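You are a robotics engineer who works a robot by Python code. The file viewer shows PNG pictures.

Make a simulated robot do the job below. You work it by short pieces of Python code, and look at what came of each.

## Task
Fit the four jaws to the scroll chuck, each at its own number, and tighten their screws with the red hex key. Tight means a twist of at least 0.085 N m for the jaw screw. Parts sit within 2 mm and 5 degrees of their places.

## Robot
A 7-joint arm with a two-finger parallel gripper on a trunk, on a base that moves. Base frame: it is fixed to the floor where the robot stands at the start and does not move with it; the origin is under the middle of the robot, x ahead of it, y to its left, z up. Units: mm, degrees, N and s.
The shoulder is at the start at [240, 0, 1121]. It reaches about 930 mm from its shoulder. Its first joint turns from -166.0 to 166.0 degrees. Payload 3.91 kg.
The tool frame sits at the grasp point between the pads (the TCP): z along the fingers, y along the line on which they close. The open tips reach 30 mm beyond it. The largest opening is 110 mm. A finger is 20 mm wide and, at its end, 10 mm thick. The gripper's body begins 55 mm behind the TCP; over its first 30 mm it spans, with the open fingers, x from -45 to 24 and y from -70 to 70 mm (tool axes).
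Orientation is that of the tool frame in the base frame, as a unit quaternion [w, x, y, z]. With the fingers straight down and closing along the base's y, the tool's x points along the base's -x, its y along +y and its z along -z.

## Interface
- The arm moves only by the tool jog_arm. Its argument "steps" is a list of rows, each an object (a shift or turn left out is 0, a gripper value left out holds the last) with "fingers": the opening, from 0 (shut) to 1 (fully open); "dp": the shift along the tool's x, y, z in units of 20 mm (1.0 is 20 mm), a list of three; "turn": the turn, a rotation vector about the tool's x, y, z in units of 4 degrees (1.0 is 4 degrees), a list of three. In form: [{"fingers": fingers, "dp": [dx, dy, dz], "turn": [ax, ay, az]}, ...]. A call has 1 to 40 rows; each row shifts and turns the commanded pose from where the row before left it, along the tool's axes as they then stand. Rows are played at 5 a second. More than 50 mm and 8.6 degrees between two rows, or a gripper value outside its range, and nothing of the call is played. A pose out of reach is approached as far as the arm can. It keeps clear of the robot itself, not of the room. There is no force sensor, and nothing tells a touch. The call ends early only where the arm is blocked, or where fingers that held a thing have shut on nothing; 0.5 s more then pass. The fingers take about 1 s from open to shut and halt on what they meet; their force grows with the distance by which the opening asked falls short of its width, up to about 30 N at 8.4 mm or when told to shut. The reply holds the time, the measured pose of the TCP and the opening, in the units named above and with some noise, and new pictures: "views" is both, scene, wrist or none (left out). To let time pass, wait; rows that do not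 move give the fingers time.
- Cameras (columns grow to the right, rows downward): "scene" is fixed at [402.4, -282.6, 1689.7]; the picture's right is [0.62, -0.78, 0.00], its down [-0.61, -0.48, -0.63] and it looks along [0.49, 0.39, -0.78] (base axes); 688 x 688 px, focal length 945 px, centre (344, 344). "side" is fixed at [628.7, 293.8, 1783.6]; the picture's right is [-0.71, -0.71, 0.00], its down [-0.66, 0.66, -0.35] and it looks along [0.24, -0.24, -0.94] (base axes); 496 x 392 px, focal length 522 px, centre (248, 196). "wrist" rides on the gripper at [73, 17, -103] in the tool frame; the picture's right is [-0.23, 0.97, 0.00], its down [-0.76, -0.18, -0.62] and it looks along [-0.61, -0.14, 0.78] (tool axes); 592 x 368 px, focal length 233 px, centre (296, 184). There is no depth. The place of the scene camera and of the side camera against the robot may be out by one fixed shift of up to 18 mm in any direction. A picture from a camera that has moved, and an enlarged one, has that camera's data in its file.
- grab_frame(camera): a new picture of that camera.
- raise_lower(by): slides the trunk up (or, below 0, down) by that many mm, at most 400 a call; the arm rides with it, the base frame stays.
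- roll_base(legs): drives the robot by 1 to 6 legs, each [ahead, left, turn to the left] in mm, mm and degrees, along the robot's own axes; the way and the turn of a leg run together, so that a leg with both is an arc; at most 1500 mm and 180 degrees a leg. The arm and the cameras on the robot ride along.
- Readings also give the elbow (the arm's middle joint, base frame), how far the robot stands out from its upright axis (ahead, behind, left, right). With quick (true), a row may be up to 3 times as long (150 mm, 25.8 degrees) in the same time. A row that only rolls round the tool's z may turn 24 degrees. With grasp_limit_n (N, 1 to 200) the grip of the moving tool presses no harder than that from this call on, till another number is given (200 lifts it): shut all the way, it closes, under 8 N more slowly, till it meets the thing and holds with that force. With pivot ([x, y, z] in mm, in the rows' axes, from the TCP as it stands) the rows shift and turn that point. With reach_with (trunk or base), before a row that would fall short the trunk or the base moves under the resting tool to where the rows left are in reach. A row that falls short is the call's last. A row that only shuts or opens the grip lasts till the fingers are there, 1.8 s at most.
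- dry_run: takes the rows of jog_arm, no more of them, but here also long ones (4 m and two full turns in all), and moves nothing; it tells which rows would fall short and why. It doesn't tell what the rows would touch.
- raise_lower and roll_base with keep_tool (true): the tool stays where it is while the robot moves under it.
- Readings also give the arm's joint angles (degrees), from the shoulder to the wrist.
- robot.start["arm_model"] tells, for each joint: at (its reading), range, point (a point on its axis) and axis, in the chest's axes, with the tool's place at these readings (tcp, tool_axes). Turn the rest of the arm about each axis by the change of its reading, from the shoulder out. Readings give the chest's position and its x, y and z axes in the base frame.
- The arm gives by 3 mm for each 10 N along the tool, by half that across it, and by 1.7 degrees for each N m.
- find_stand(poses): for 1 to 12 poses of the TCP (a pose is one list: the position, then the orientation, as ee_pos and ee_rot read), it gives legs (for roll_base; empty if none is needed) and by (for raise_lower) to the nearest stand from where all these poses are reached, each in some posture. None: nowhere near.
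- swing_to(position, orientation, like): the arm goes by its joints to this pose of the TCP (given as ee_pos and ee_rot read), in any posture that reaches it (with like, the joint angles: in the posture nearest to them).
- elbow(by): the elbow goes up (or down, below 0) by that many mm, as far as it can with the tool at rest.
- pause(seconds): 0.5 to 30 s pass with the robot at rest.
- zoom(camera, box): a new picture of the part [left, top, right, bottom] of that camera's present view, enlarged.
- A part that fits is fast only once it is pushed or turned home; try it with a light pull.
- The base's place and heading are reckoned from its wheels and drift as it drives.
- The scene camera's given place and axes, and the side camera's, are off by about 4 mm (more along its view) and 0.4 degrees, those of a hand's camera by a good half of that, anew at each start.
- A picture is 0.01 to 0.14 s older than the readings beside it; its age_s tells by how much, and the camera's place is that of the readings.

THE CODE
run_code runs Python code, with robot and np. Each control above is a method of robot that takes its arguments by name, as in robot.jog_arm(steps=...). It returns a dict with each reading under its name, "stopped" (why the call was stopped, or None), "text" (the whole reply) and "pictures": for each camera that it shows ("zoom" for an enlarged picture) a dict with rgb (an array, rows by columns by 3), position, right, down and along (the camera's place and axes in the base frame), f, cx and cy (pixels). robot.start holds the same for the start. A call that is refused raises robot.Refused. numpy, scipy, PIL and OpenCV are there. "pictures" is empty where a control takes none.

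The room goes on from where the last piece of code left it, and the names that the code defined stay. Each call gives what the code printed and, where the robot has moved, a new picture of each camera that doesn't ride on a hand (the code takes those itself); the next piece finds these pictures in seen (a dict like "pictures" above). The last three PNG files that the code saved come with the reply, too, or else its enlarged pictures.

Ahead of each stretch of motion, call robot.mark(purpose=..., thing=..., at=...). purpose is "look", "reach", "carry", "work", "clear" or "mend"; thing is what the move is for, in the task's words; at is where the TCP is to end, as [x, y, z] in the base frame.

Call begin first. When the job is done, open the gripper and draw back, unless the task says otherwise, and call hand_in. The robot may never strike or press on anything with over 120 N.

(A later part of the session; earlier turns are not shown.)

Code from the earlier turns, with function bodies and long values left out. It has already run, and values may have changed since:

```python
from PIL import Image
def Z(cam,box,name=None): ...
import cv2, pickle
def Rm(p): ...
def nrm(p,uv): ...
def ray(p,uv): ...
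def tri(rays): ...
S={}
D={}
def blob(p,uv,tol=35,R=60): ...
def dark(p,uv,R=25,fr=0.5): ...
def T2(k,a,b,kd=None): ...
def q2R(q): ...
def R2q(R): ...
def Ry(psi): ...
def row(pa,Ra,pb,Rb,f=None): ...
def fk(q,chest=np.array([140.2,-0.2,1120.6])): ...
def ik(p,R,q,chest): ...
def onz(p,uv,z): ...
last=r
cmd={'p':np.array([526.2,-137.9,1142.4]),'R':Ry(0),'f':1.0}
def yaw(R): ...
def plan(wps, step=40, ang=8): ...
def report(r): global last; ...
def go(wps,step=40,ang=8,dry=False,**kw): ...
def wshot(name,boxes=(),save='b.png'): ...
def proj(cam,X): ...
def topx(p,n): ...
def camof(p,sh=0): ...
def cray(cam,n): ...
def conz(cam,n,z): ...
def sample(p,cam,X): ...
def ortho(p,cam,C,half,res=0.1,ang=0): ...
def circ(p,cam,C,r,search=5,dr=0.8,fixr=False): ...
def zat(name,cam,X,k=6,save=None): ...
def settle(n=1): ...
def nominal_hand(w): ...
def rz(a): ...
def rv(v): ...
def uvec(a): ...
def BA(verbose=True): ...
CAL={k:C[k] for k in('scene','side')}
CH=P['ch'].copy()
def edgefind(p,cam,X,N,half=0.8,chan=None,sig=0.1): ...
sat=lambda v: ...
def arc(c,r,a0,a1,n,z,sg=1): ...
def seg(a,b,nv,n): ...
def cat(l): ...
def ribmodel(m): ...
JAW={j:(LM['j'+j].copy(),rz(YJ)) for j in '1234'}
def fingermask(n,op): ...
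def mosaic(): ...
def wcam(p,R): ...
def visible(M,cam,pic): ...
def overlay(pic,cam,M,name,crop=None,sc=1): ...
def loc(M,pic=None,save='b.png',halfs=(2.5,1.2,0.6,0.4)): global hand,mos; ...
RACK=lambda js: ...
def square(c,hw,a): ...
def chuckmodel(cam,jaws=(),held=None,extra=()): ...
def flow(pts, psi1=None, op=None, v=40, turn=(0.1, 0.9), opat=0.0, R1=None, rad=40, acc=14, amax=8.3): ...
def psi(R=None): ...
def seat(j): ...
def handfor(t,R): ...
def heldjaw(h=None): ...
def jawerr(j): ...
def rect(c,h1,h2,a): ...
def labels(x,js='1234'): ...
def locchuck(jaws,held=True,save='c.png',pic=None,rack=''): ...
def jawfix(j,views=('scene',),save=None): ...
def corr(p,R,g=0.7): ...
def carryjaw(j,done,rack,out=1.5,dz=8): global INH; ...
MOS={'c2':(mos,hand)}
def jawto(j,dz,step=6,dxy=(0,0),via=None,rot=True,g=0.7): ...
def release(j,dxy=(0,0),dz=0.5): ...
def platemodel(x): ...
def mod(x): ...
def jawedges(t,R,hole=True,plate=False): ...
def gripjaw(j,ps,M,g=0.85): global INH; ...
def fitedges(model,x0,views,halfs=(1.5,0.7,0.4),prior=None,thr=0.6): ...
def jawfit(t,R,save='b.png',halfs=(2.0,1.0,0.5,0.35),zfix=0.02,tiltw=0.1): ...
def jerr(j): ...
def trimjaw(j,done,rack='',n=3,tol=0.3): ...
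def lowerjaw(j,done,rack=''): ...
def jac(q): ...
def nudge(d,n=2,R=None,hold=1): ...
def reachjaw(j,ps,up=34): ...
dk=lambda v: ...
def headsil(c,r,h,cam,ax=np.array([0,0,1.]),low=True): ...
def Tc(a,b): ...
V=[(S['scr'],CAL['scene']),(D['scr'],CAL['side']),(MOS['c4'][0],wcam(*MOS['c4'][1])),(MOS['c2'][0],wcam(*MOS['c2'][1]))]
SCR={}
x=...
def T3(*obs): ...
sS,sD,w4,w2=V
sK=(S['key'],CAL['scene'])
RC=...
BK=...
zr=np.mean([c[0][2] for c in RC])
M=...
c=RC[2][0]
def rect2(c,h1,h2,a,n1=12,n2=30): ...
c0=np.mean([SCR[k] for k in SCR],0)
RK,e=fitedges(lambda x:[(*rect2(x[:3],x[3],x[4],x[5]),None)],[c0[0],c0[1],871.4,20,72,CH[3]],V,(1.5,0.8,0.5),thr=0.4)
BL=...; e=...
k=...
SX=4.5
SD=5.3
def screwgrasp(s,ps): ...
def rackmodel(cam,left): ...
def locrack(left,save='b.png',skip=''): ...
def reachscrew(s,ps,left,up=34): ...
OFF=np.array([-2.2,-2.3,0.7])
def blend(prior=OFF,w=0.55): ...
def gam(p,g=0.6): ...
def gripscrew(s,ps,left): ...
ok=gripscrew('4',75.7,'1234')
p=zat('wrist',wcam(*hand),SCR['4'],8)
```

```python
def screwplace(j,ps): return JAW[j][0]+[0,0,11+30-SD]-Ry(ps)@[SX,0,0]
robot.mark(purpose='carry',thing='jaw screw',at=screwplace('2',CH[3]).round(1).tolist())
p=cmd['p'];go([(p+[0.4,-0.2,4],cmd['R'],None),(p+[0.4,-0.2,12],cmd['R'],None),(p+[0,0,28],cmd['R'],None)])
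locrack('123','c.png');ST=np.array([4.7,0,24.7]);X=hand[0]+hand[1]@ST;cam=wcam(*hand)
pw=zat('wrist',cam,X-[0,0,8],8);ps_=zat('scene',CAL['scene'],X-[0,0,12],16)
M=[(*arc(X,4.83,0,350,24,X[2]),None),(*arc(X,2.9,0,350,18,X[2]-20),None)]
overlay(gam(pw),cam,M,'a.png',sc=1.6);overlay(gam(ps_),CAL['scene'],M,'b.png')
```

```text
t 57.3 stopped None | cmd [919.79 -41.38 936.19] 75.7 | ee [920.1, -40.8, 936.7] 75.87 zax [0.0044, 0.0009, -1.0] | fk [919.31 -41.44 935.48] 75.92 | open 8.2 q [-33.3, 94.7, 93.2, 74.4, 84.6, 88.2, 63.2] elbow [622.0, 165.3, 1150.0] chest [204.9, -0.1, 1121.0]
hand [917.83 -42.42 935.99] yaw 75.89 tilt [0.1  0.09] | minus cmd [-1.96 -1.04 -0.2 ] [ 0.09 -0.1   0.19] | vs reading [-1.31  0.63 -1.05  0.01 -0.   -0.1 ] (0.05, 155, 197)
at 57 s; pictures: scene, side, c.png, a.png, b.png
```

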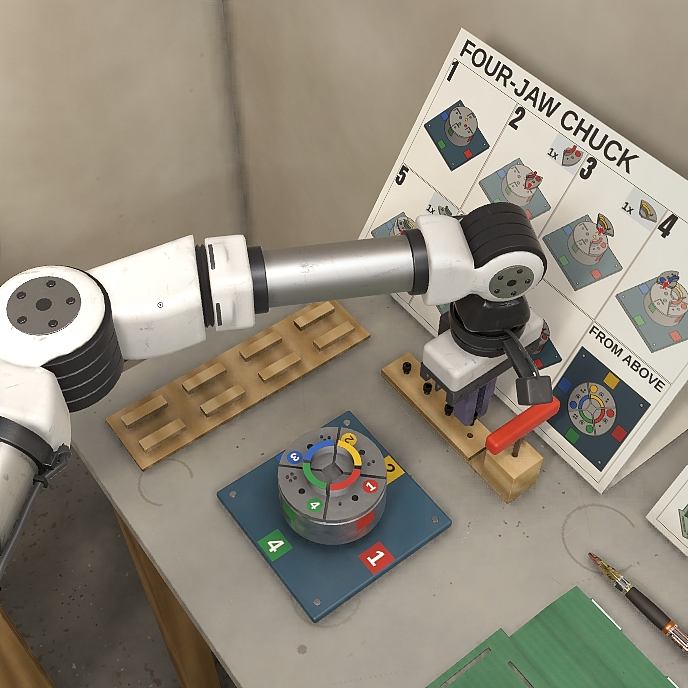

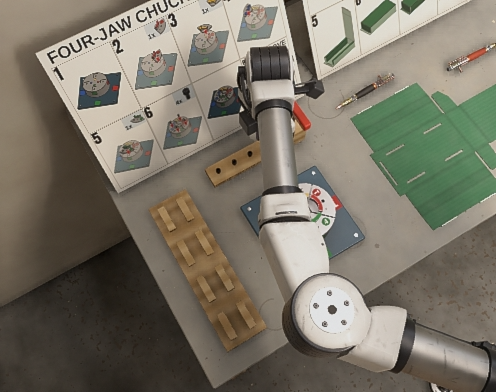

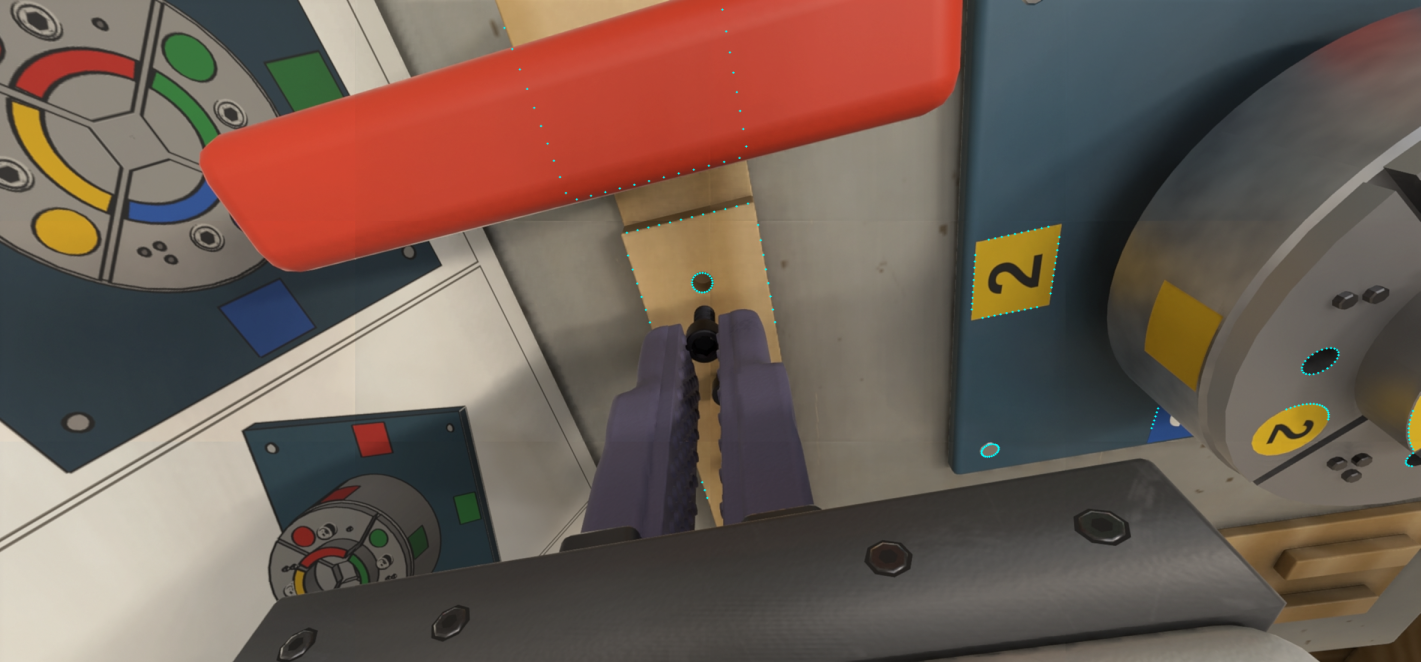

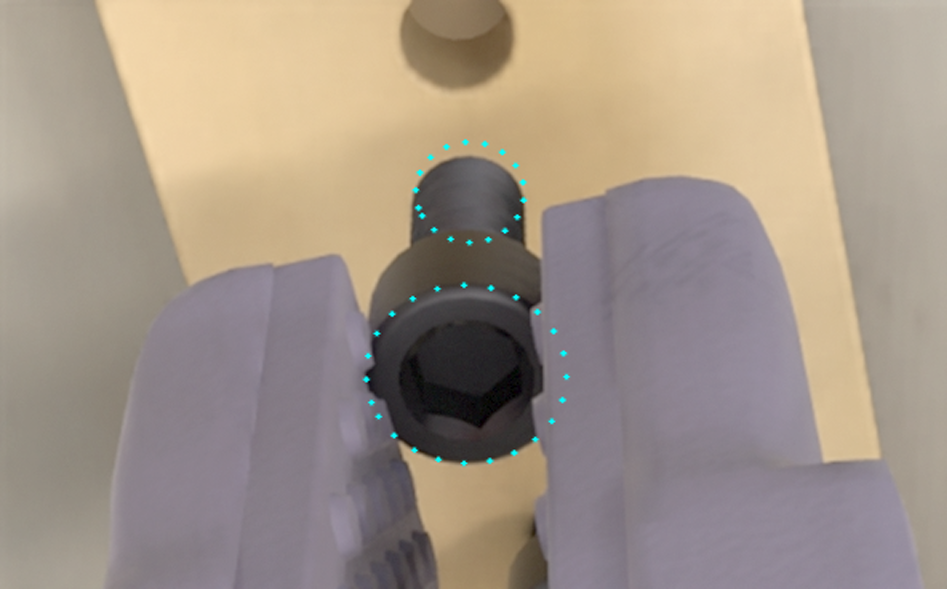

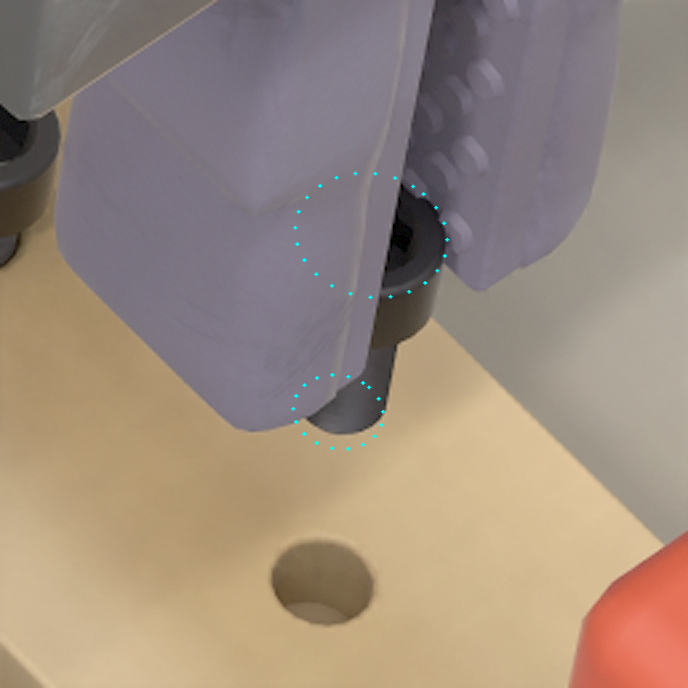

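```python
def screwsil(top,tip,cam,rs=2.95):
    ax=(top-tip)/np.linalg.norm(top-tip);v=cam['o']-top;e1=v-ax*(v@ax);e1/=np.linalg.norm(e1);e2=np.cross(ax,e1);X=[];N=[];T=[]
    def ring(c,r,a0,a1,n):
        for a in np.radians(np.linspace(a0,a1,n)):
            nn=np.cos(a)*e1+np.sin(a)*e2;X.append(c+r*nn);N.append(nn);T.append(np.cross(nn,ax))
    ring(top-0.25*ax,4.83,145,215,16);ring(tip,rs,-85,85,24)
    for s in(1,-1):
        for t in np.linspace(0.5,4,5):X.append(tip+s*rs*e2+t*ax);N.append(s*e2);T.append(ax)
        ring(top-5.9*ax,4.83,s*42,s*52,3)
    return np.array(X),np.array(N),dk,np.array(T)
toW=lambda v,h=None:(h or hand)[0]+(h or hand)[1]@np.array(v,float)
VV=[(pw,cam),(ps_,CAL['scene'])]
x,e=fitedges(lambda x:[screwsil(toW([x[0],x[1],24.7]),toW([x[2],x[3],24.7+x[4]]),c,x[5]) for p,c in VV],[4.7,0,4.7,0,18.2,2.95],[(p,c,[i]) for i,(p,c) in enumerate(VV)],(0.8,0.4));print(x,e)
x,e=fitedges(lambda x:[(*arc(SCR['4'],3.2,20,80,20,x[0],-1),lambda v:v.mean(-1))],[864.3],[(ps_,CAL['scene'])],(1,0.5),thr=0.1);print('hole floor',x,e)
x,e=fitedges(lambda x:[(*arc(SCR['4'],3.2,30,110,20,x[0],1),lambda v:v.mean(-1))],[864.3],[(pw,cam)],(1,0.5),thr=0.1);print('hole floor',x,e)
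SL=18.0
def screwfit(z=24.7,x0=None,save='a.png'):
    global STOP,STIP
    cam=wcam(*hand);pw=zat('wrist',cam,toW([SX,0,z+8]),7);x0=[SX,0,SX,0] if x0 is None else x0
    mod=lambda x:[screwsil(toW([x[0],x[1],z]),toW([x[2],x[3],z+SL]),cam)]
    x,e=fitedges(mod,x0,[(pw,cam)],(1.2,0.6,0.3),thr=0.4,prior=lambda x:np.r_[0.05*(x[:2]-x[2:]),0.05*(x[:2]-np.array(x0[:2]))]);STOP=np.r_[x[:2],z];STIP=np.r_[x[2:],z+SL];print('screw in tool: top',STOP,'tip',STIP,e)
    overlay(gam(pw),cam,[m[:3] for m in mod(x)],save,sc=1.5)
screwfit()
```

```text
[ 4.56 -0.05  4.58 -0.1  18.46  3.  ] (0.012, 81, 86)
hole floor [864.85] (0.108, 9, 15)
hole floor [864.38] (0.022, 20, 20)
screw in tool: top [ 4.51 -0.11 24.7 ] tip [ 4.86 -0.05 42.7 ] (0.014, 59, 60)
at 57 s; pictures: a.png
```

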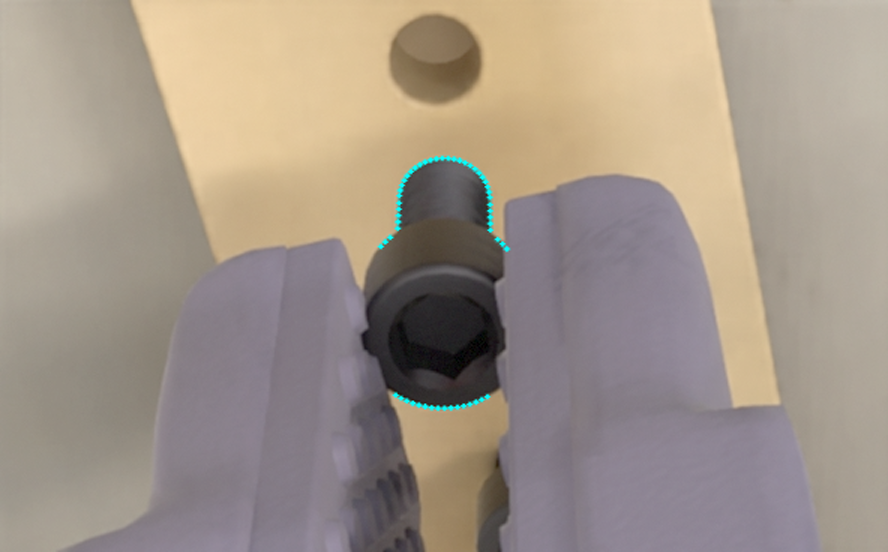

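```python
SL=18.46;screwsil.__defaults__=(3.0,)
SIN=[] # jaws that have their screw
def holexy(j): return 0.65*JAW[j][0]+0.35*seat(j)[0]
def heldscrew(h): return np.array([toW([SX+a,b,z],h) for a in(-6,6) for b in(-6,6) for z in(24,45)])
def screwerr(j):
    e=toW(STIP)-holexy(j);ax=hand[1]@(STOP-STIP)/SL;print('tip minus hole',e,'lean',ax[:2]*57.3);return e
def carryscrew(j,ps):
    g=screwplace(j,ps);robot.mark(purpose='carry',thing='jaw screw',at=g.round(1).tolist())
    p=cmd['p'];hov=holexy(j)+[0,0,5]-Ry(ps)@[SX,0,24.7+SL]-OFF
    go(flow([np.r_[p[:2],985],np.r_[hov[:2],1012],hov+[0,0,2]],ps,turn=(0.1 if p[2]>930 else 0.25,0.9))+[(hov,ps,None)],ang=8.5)
    locchuck('1234',heldscrew);screwfit(SZ0);return screwerr(j)
SZ0=24.7;OFF=np.array([-2.2,-2.2,0.5])
e=carryscrew('2',CH[3])
zat('scene',CAL['scene'],holexy('2'),8,'b.png');
```

```text
t 60.6 stopped None | cmd [802.84   5.06 983.58] -14.34 | ee [803.1, 3.9, 983.9] -14.36 zax [-0.0017, 0.0022, -1.0] | fk [801.65   4.62 983.72] -14.39 | open 8.2 q [-52.3, 95.2, 84.4, 103.1, 83.6, 94.4, 143.1] elbow [552.3, 260.8, 1160.8] chest [203.6, 0.3, 1122.1]
hand [801.46   2.48 983.71] yaw -14.38 tilt [-0.12  0.08] | minus cmd [-1.38 -2.58  0.13] [ 0.08  0.12 -0.03] | vs reading [-1.32 -0.68  0.19  0.03 -0.01 -0.05] (0.052, 593, 662)
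screw in tool: top [ 4.37 -0.12 24.7 ] tip [ 5.43  0.11 43.16] (0.021, 44, 56)
tip minus hole [-0.14  0.01  4.64] lean [ 3.1  -1.59]
at 61 s; pictures: scene, side, c.png, a.png, b.png
```

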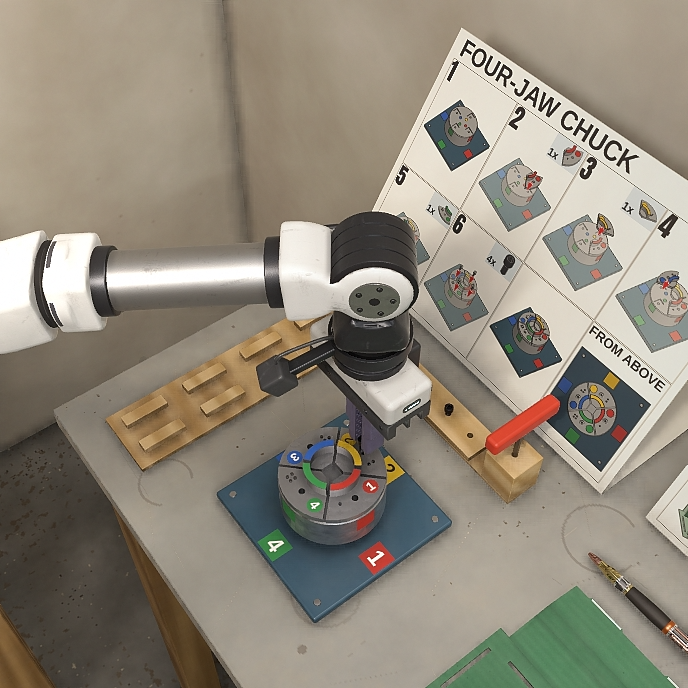

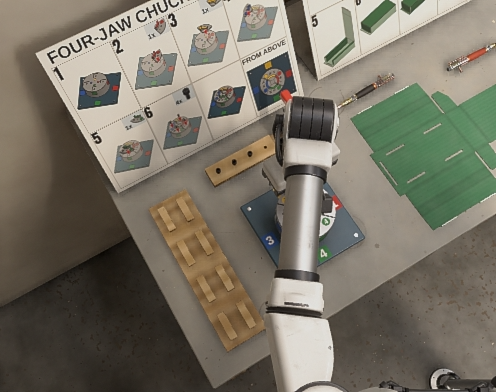

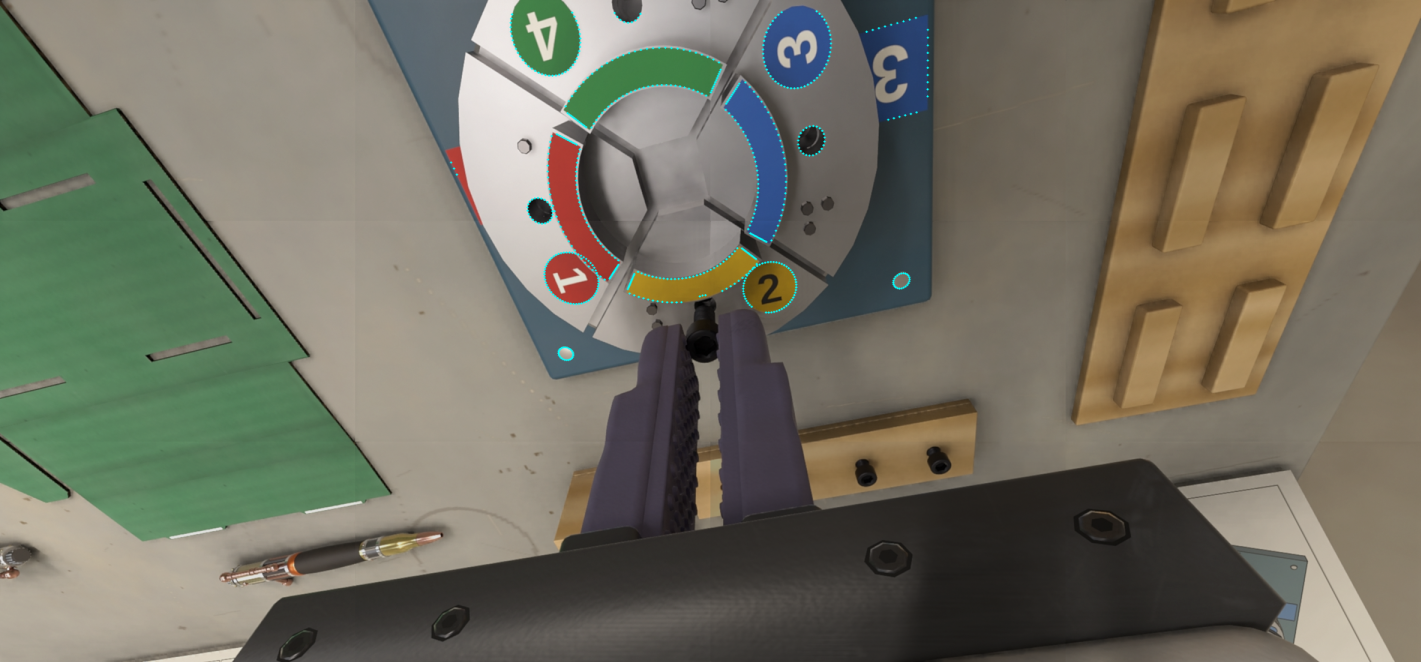

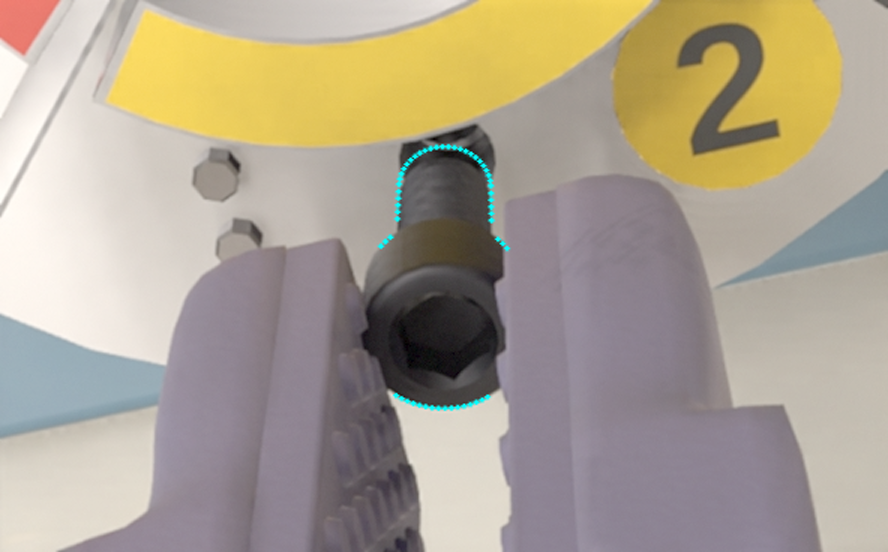

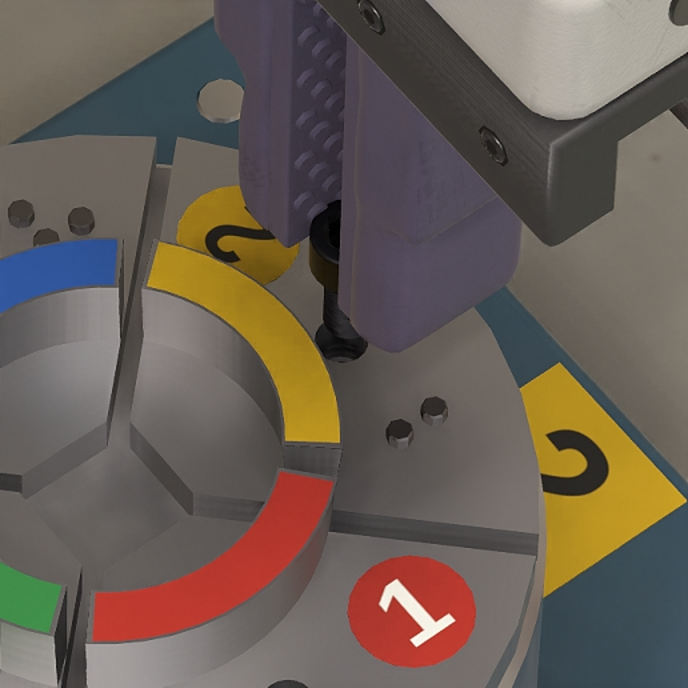

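```python
STOP=np.array([4.56,-0.05,24.7]);STIP=np.array([4.58,-0.1,43.16]);e=screwerr('2')
def screwto(j,dz,n=2,w=0.6,hold=0):
    tgt=hand[0]+holexy(j)+[0,0,dz]-toW(STIP);nudge(tgt-blend(OFF,w)-cmd['p'],n,hold=hold)
    locchuck('1234',heldscrew,None);return screwerr(j)
def look(X,ks=10,kw=6):
    p=zat('wrist',wcam(*hand),X,kw);a=cv2.resize(gam(p,0.7)['rgb'],None,fx=688/368,fy=688/368)[:688,200:900]
    Image.fromarray(np.hstack([a,gam(zat('scene',CAL['scene'],X,ks),0.7)['rgb']])).save('a.png')
e=screwto('2',1.2);look(holexy('2')+[0,0,8])
```

```text
tip minus hole [ 0.63 -0.4   4.64] lean [0.22 0.06]
t 61.2 stopped None | cmd [802.53   5.31 980.  ] -14.34 | ee [801.5, 4.4, 980.9] -14.36 zax [0.0, 0.0, -1.0] | fk [801.41   5.05 981.22] -14.26 | open 8.2 q [-52.4, 95.0, 84.6, 103.2, 83.8, 94.2, 143.0] elbow [549.8, 264.0, 1158.0] chest [203.5, 0.3, 1122.1]
hand [801.39   2.47 981.19] yaw -14.33 tilt [-0.11  0.04] | minus cmd [-1.14 -2.84  1.2 ] [0.04 0.11 0.01] | vs reading [-1.37 -1.03 -0.29 -0.08  0.07 -0.19] (0.052, 587, 654)
tip minus hole [ 0.57 -0.44  2.12] lean [0.21 0.1 ]
at 61 s; pictures: scene, side, a.png
```

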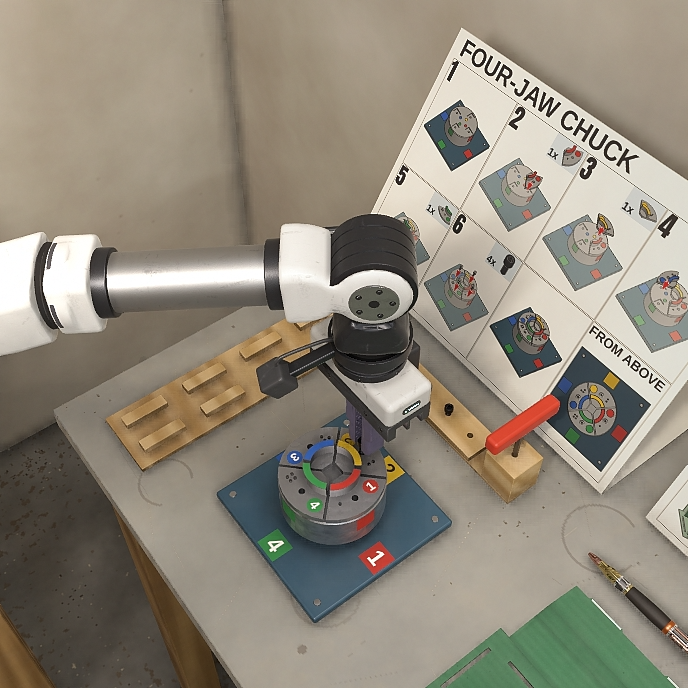

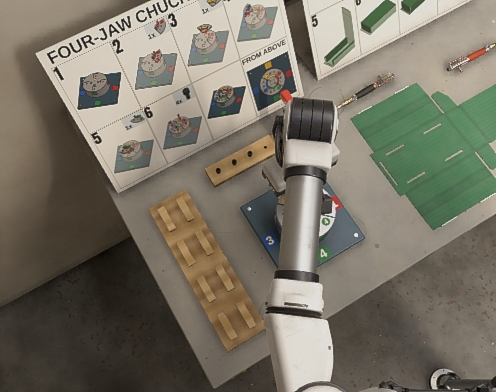

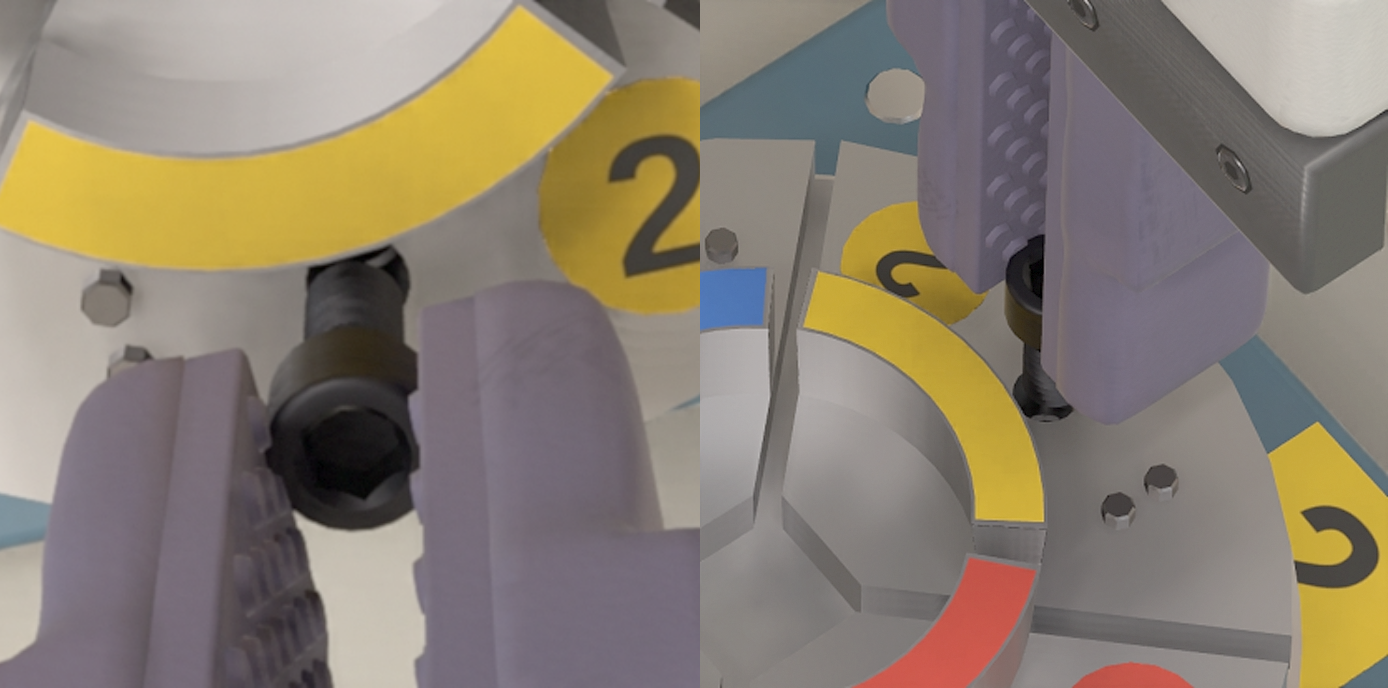

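```python
p=cmd['p'];R=cmd['R'];d=np.r_[-0.75*e[:2],0]
go([(p+d+[0,0,-0.8],R,None),(p+d+[0,0,-2.2],R,None),(p+d+[0,0,-3.8],R,None)])
locchuck('1234',heldscrew,None);e=screwerr('2');look(holexy('2')+[0,0,8])
```

```text
t 62.0 stopped None | cmd [802.1    5.64 976.2 ] -14.34 | ee [802.2, 4.9, 978.5] -14.36 zax [0.0, 0.0, -1.0] | fk [800.98   6.39 977.98] -14.21 | open 8.2 q [-52.6, 94.8, 84.9, 103.4, 84.1, 94.0, 143.0] elbow [550.1, 264.6, 1157.0] chest [203.6, 0.3, 1122.1]
hand [800.72   3.3  977.96] yaw -14.32 tilt [-0.11  0.02] | minus cmd [-1.38 -2.34  1.76] [0.02 0.11 0.02] | vs reading [-1.04 -0.9  -0.06  0.01  0.05 -0.1 ] (0.052, 593, 663)
tip minus hole [-0.1   0.37 -1.11] lean [0.21 0.12]
at 62 s; pictures: scene, side, a.png
```

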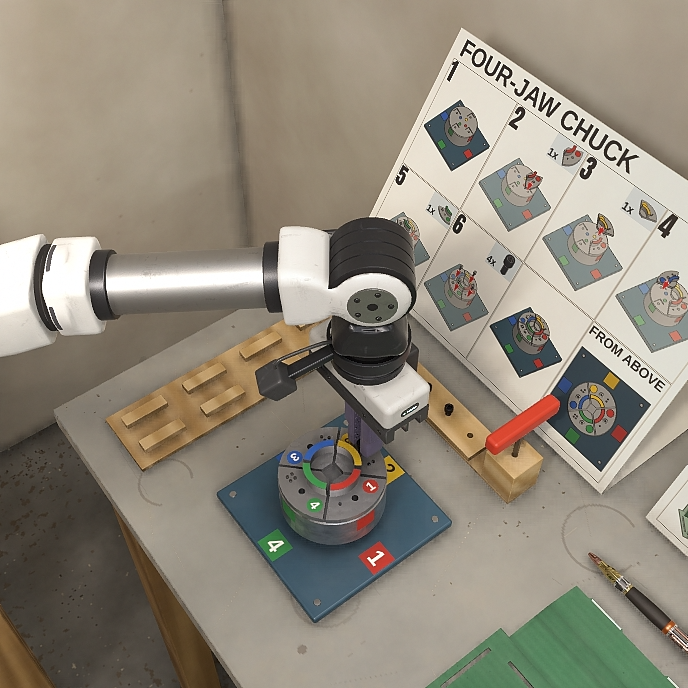

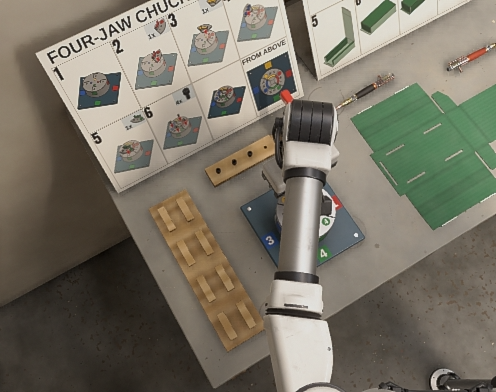

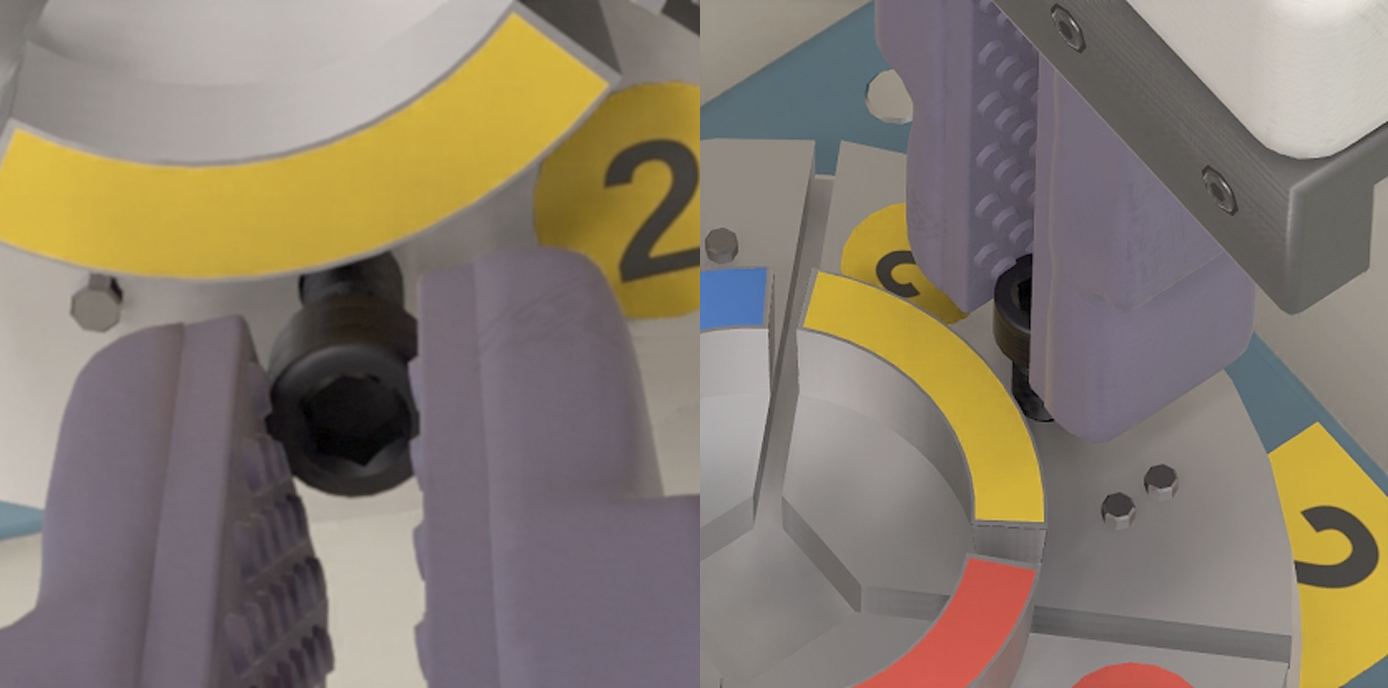

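```python
nudge([0,-0.25,-9],3,hold=0)
locchuck('1234',heldscrew,None);e=screwerr('2');look(holexy('2')+[0,0,8])
```

```text
t 62.8 stopped None | cmd [802.1    5.39 967.2 ] -14.34 | ee [802.5, 4.4, 971.0] -14.36 zax [0.0003, 0.002, -1.0] | fk [799.85   5.32 970.51] -14.31 | open 8.3 q [-52.6, 94.3, 85.6, 103.8, 84.8, 93.4, 142.8] elbow [549.3, 263.8, 1151.1] chest [203.2, 0.4, 1122.3]
hand [800.12   2.8  970.52] yaw -14.32 tilt [-0.05  0.05] | minus cmd [-1.99 -2.59  3.32] [0.05 0.05 0.03] | vs reading [-2.   -0.19  0.53  0.    0.07 -0.11] (0.052, 565, 629)
tip minus hole [-0.66 -0.1  -8.56] lean [0.15 0.08]
at 63 s; pictures: scene, side, a.png
```

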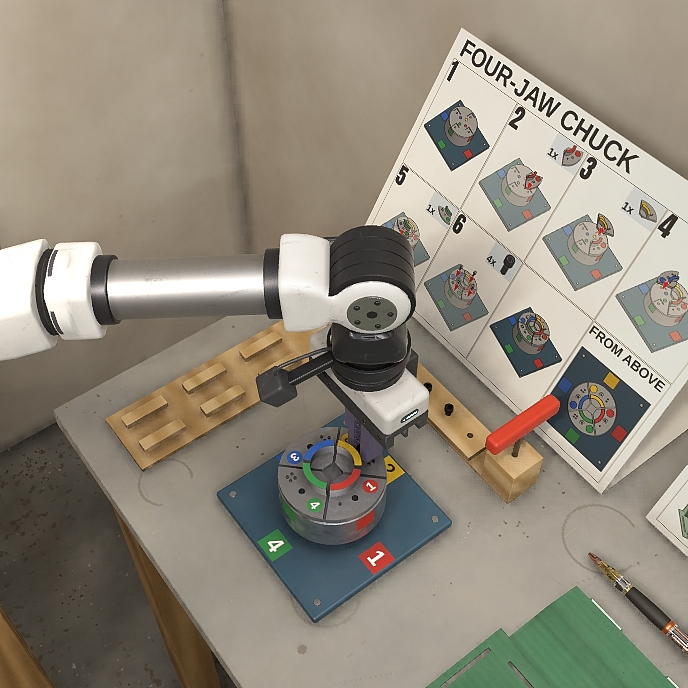

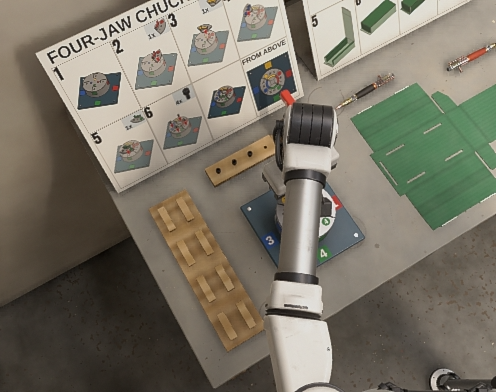

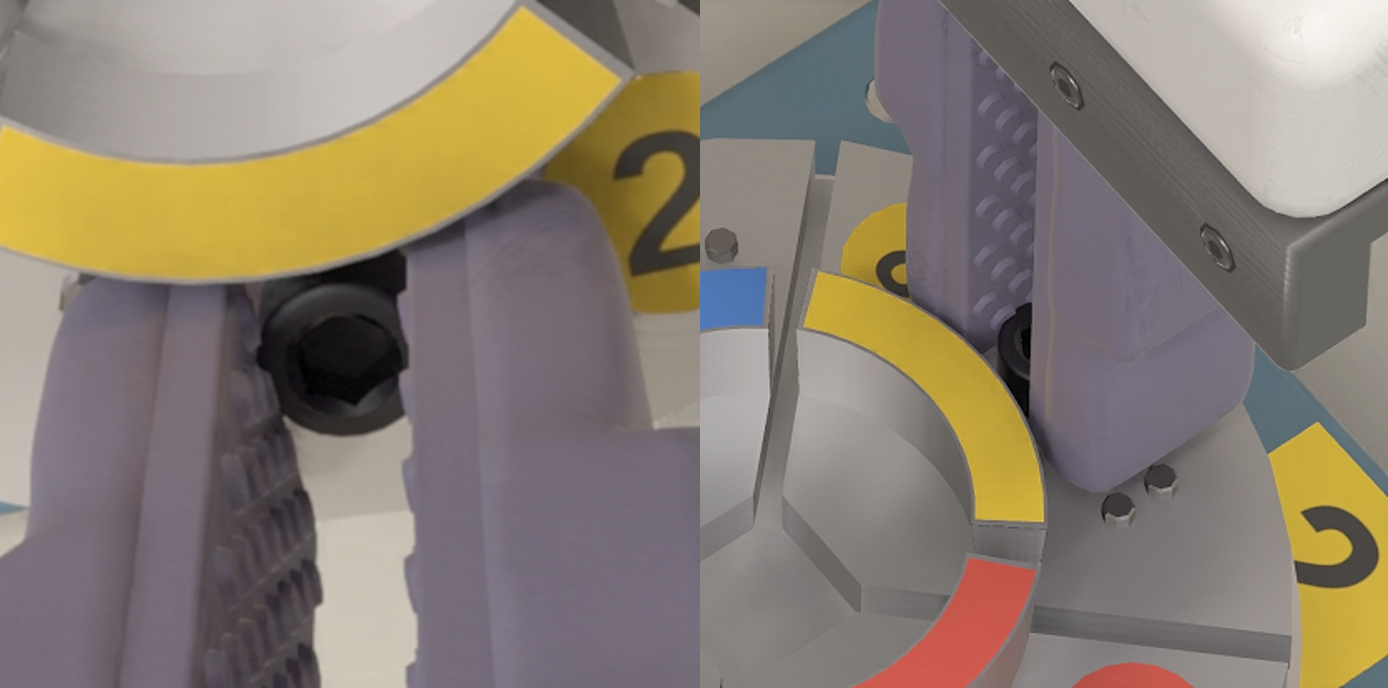

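```python
def dropscrew(j,e):
    robot.mark(purpose='clear',thing='jaw screw',at=(cmd['p']+[0,0,30]).round(1).tolist())
    p=cmd['p']+[-0.7*e[0],-0.7*e[1],1.0];go([(p,cmd['R'],None),(p,cmd['R'],20)]);SIN.append(j)
def reachscrew(s,ps,left,up=36):
    g=screwgrasp(s,ps);robot.mark(purpose='reach',thing='jaw screw',at=g.round(1).tolist())
    p=cmd['p'];h=g-[-1.6,-1.8,0.1]+[0,0,7]
    go(flow([p+[0,0,up],np.r_[h[:2],995],h+[0,0,2]],ps,turn=(0.18,0.8),rad=35)+[(h,ps,None)],ang=8.5)
    locrack(left);print('screw top in tool',hand[1].T@(SCR[s]-hand[0]))
dropscrew('2',e)
reachscrew('3',75.7,'123');MOS['s3']=(mos,hand)
p=zat('scene',CAL['scene'],holexy('2')+[0,0,8],14);Image.fromarray(gam(p)['rgb']).save('a.png')
JAW['2']=jawfix('2')
```

```text
t 63.9 stopped None | cmd [802.57   5.46 968.2 ] -14.34 | ee [803.3, 4.8, 968.6] -14.36 zax [-0.0017, 0.0022, -1.0] | fk [800.99   4.47 968.51] -14.19 | open 20.1 q [-52.4, 94.2, 85.8, 103.6, 84.9, 93.3, 142.7] elbow [549.8, 260.7, 1150.6] chest [203.5, 0.3, 1122.1]
t 68.0 stopped None | cmd [928.76  -7.67 915.26] 75.7 | ee [928.8, -8.5, 916.3] 75.78 zax [-0.0044, -0.0009, -1.0] | fk [927.23  -7.58 916.93] 75.81 | open 20.1 q [-35.1, 92.8, 93.9, 71.8, 85.9, 87.3, 67.7] elbow [619.6, 179.3, 1137.8] chest [203.5, 0.4, 1122.1]
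hand [926.96  -9.61 916.8 ] yaw 75.78 tilt [-0.19 -0.03] | minus cmd [-1.8  -1.93  1.54] [-0.03  0.19  0.08] | vs reading [ 1.1  -0.46  0.27 -0.03 -0.09 -0.13] (0.047, 225, 266)
screw top in tool [ 4.28 -0.25 33.14]
jaw 2 minus seat [0.14 0.25 0.03] [0.   0.   0.17] (0.024, 135, 140)
at 68 s; pictures: scene, side, b.png, a.png
```

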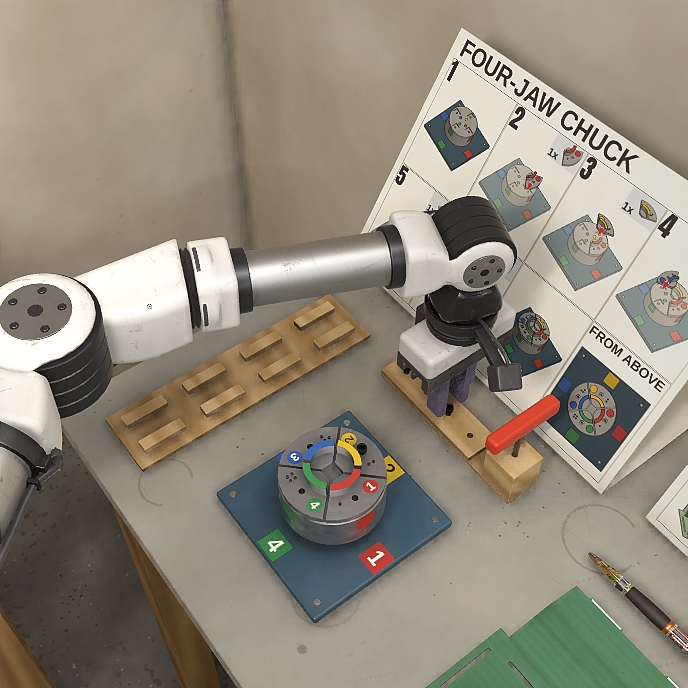

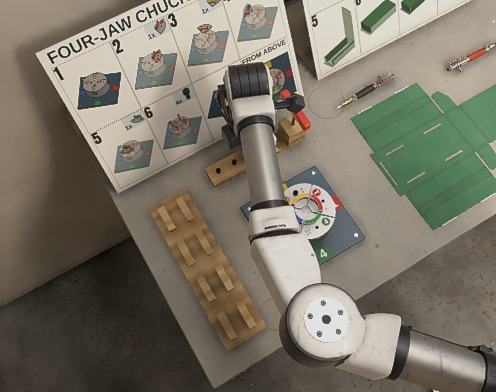

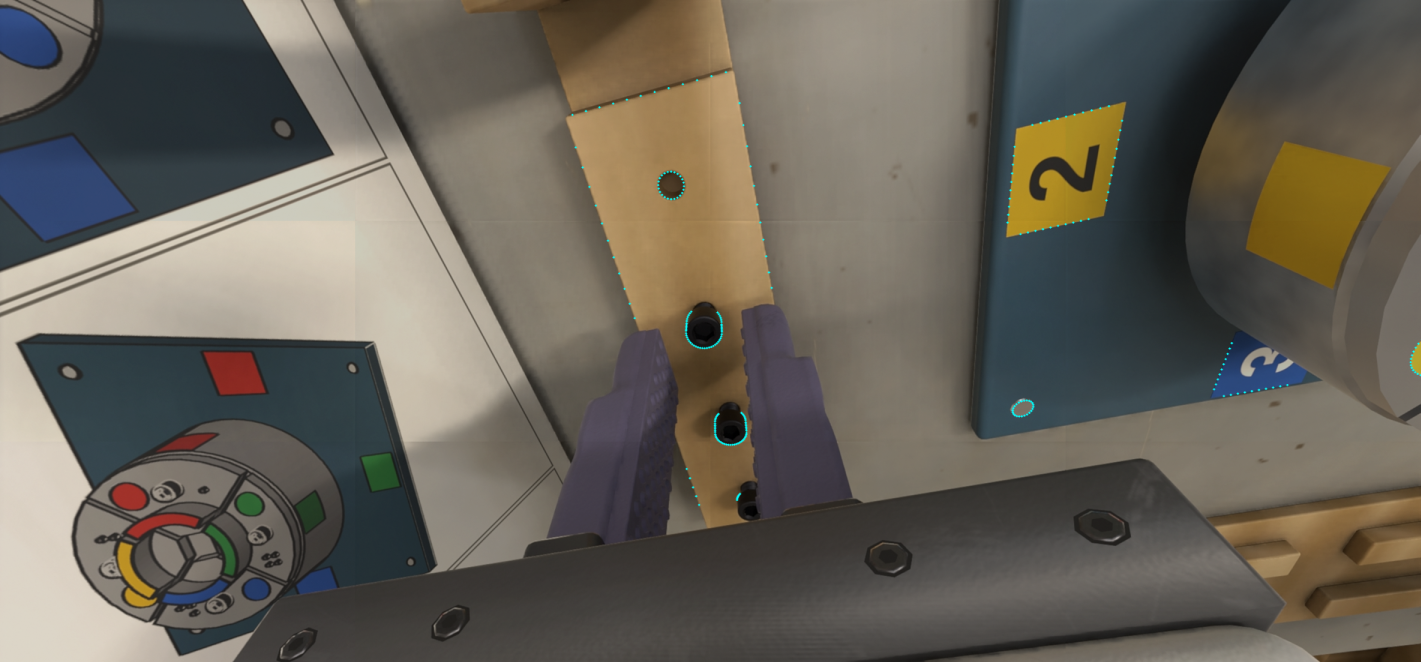

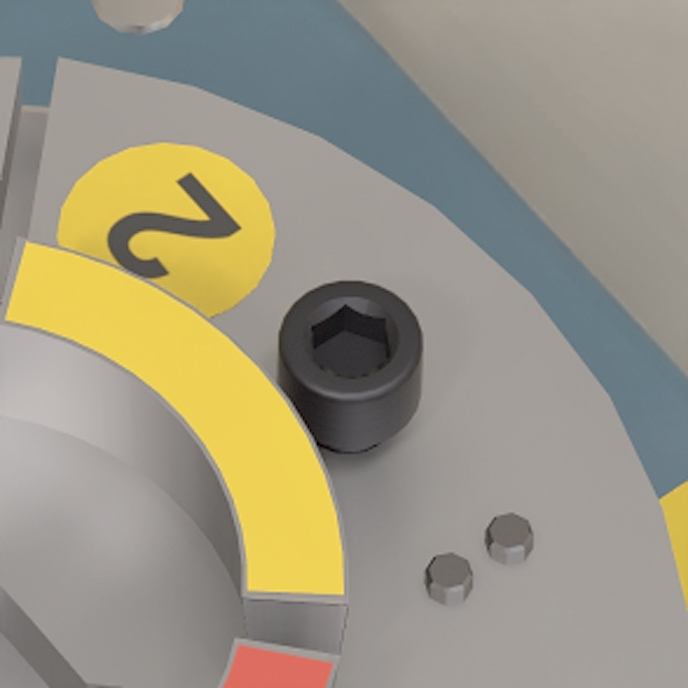

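```python
def gripscrew(s,ps,left):
    global SZ0
    g=screwgrasp(s,ps);nudge(g-blend([-1.7,-1.8,1.0],0.65)-cmd['p'],2,hold=0)
    locrack(left,None);e=hand[1].T@(SCR[s]-hand[0]);print('screw top in tool',e)
    if abs(e[1])>1.0 or abs(e[0]-SX-0.3)>1.1 or abs(e[2]-30+SD)>1.2:return False
    go([(cmd['p'],cmd['R'],0)]);SZ0=e[2]
    return 7<last['opening']<10
def carryscrew(j,ps):
    g=screwplace(j,ps);robot.mark(purpose='carry',thing='jaw screw',at=g.round(1).tolist())
    p=cmd['p'];hov=holexy(j)+[0,0,11]-Ry(ps)@[SX,0,SZ0+SL]-OFF
    wp=flow([np.r_[p[:2],995],np.r_[hov[:2],1015],hov+[0,0,2]],ps,turn=(0.25,0.9))
    go([(p+[0,0,3],cmd['R'],None)]+wp+[(hov,ps,None)],ang=8.5)
    locchuck('1234',heldscrew);screwfit(SZ0);return screwerr(j)
OFF=np.array([-1.6,-2.3,0.8])
if gripscrew('3',75.7,'123'):e=carryscrew('3',CH[3]+90)
else:look(SCR['3'])
```

```text
t 68.7 stopped None | cmd [928.92  -7.59 907.01] 75.7 | ee [929.4, -8.1, 907.5] 75.62 zax [-0.0044, -0.0009, -1.0] | fk [927.76  -7.34 908.52] 75.71 | open 20.1 q [-35.0, 92.2, 94.4, 71.6, 86.3, 86.7, 67.9] elbow [620.0, 176.7, 1133.5] chest [203.6, 0.3, 1122.1]
hand [927.52  -9.12 908.33] yaw 75.76 tilt [-0.17  0.  ] | minus cmd [-1.4  -1.53  1.32] [0.   0.17 0.06] | vs reading [-0.27 -0.86 -0.    0.08 -0.14  0.01] (0.044, 197, 233)
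screw top in tool [ 4.92  0.2  24.67]
t 69.5 stopped None | cmd [928.92  -7.59 907.01] 75.7 | ee [929.5, -8.1, 907.5] 75.62 zax [-0.0044, -0.0009, -1.0] | fk [927.87  -7.05 908.52] 75.7 | open 8.1 q [-35.0, 92.2, 94.4, 71.6, 86.4, 86.7, 67.9] elbow [620.7, 178.6, 1132.5] chest [203.5, 0.3, 1122.1]
t 72.3 stopped None | cmd [773.47  53.33 989.23] 75.66 | ee [774.4, 54.1, 991.6] 75.62 zax [-0.0044, -0.0009, -1.0] | fk [771.56  54.86 991.51] 75.78 | open 8.1 q [-61.6, 98.7, 85.2, 108.5, 80.0, 91.9, 56.8] elbow [503.6, 295.5, 1180.1] chest [203.6, 0.3, 1122.2]
hand [771.23  52.35 991.5 ] yaw 75.72 tilt [-0.23 -0.  ] | minus cmd [-2.25 -0.98  2.27] [-0.    0.23  0.06] | vs reading [-1.46 -0.4   0.76  0.02 -0.   -0.07] (0.03, 609, 681)
screw in tool: top [ 4.87 -0.09 24.67] tip [ 4.81 -0.1  43.13] (0.016, 57, 58)
tip minus hole [-0.79  0.99 12.48] lean [ 0.16 -0.16]
at 72 s; pictures: scene, side, c.png, a.png
```

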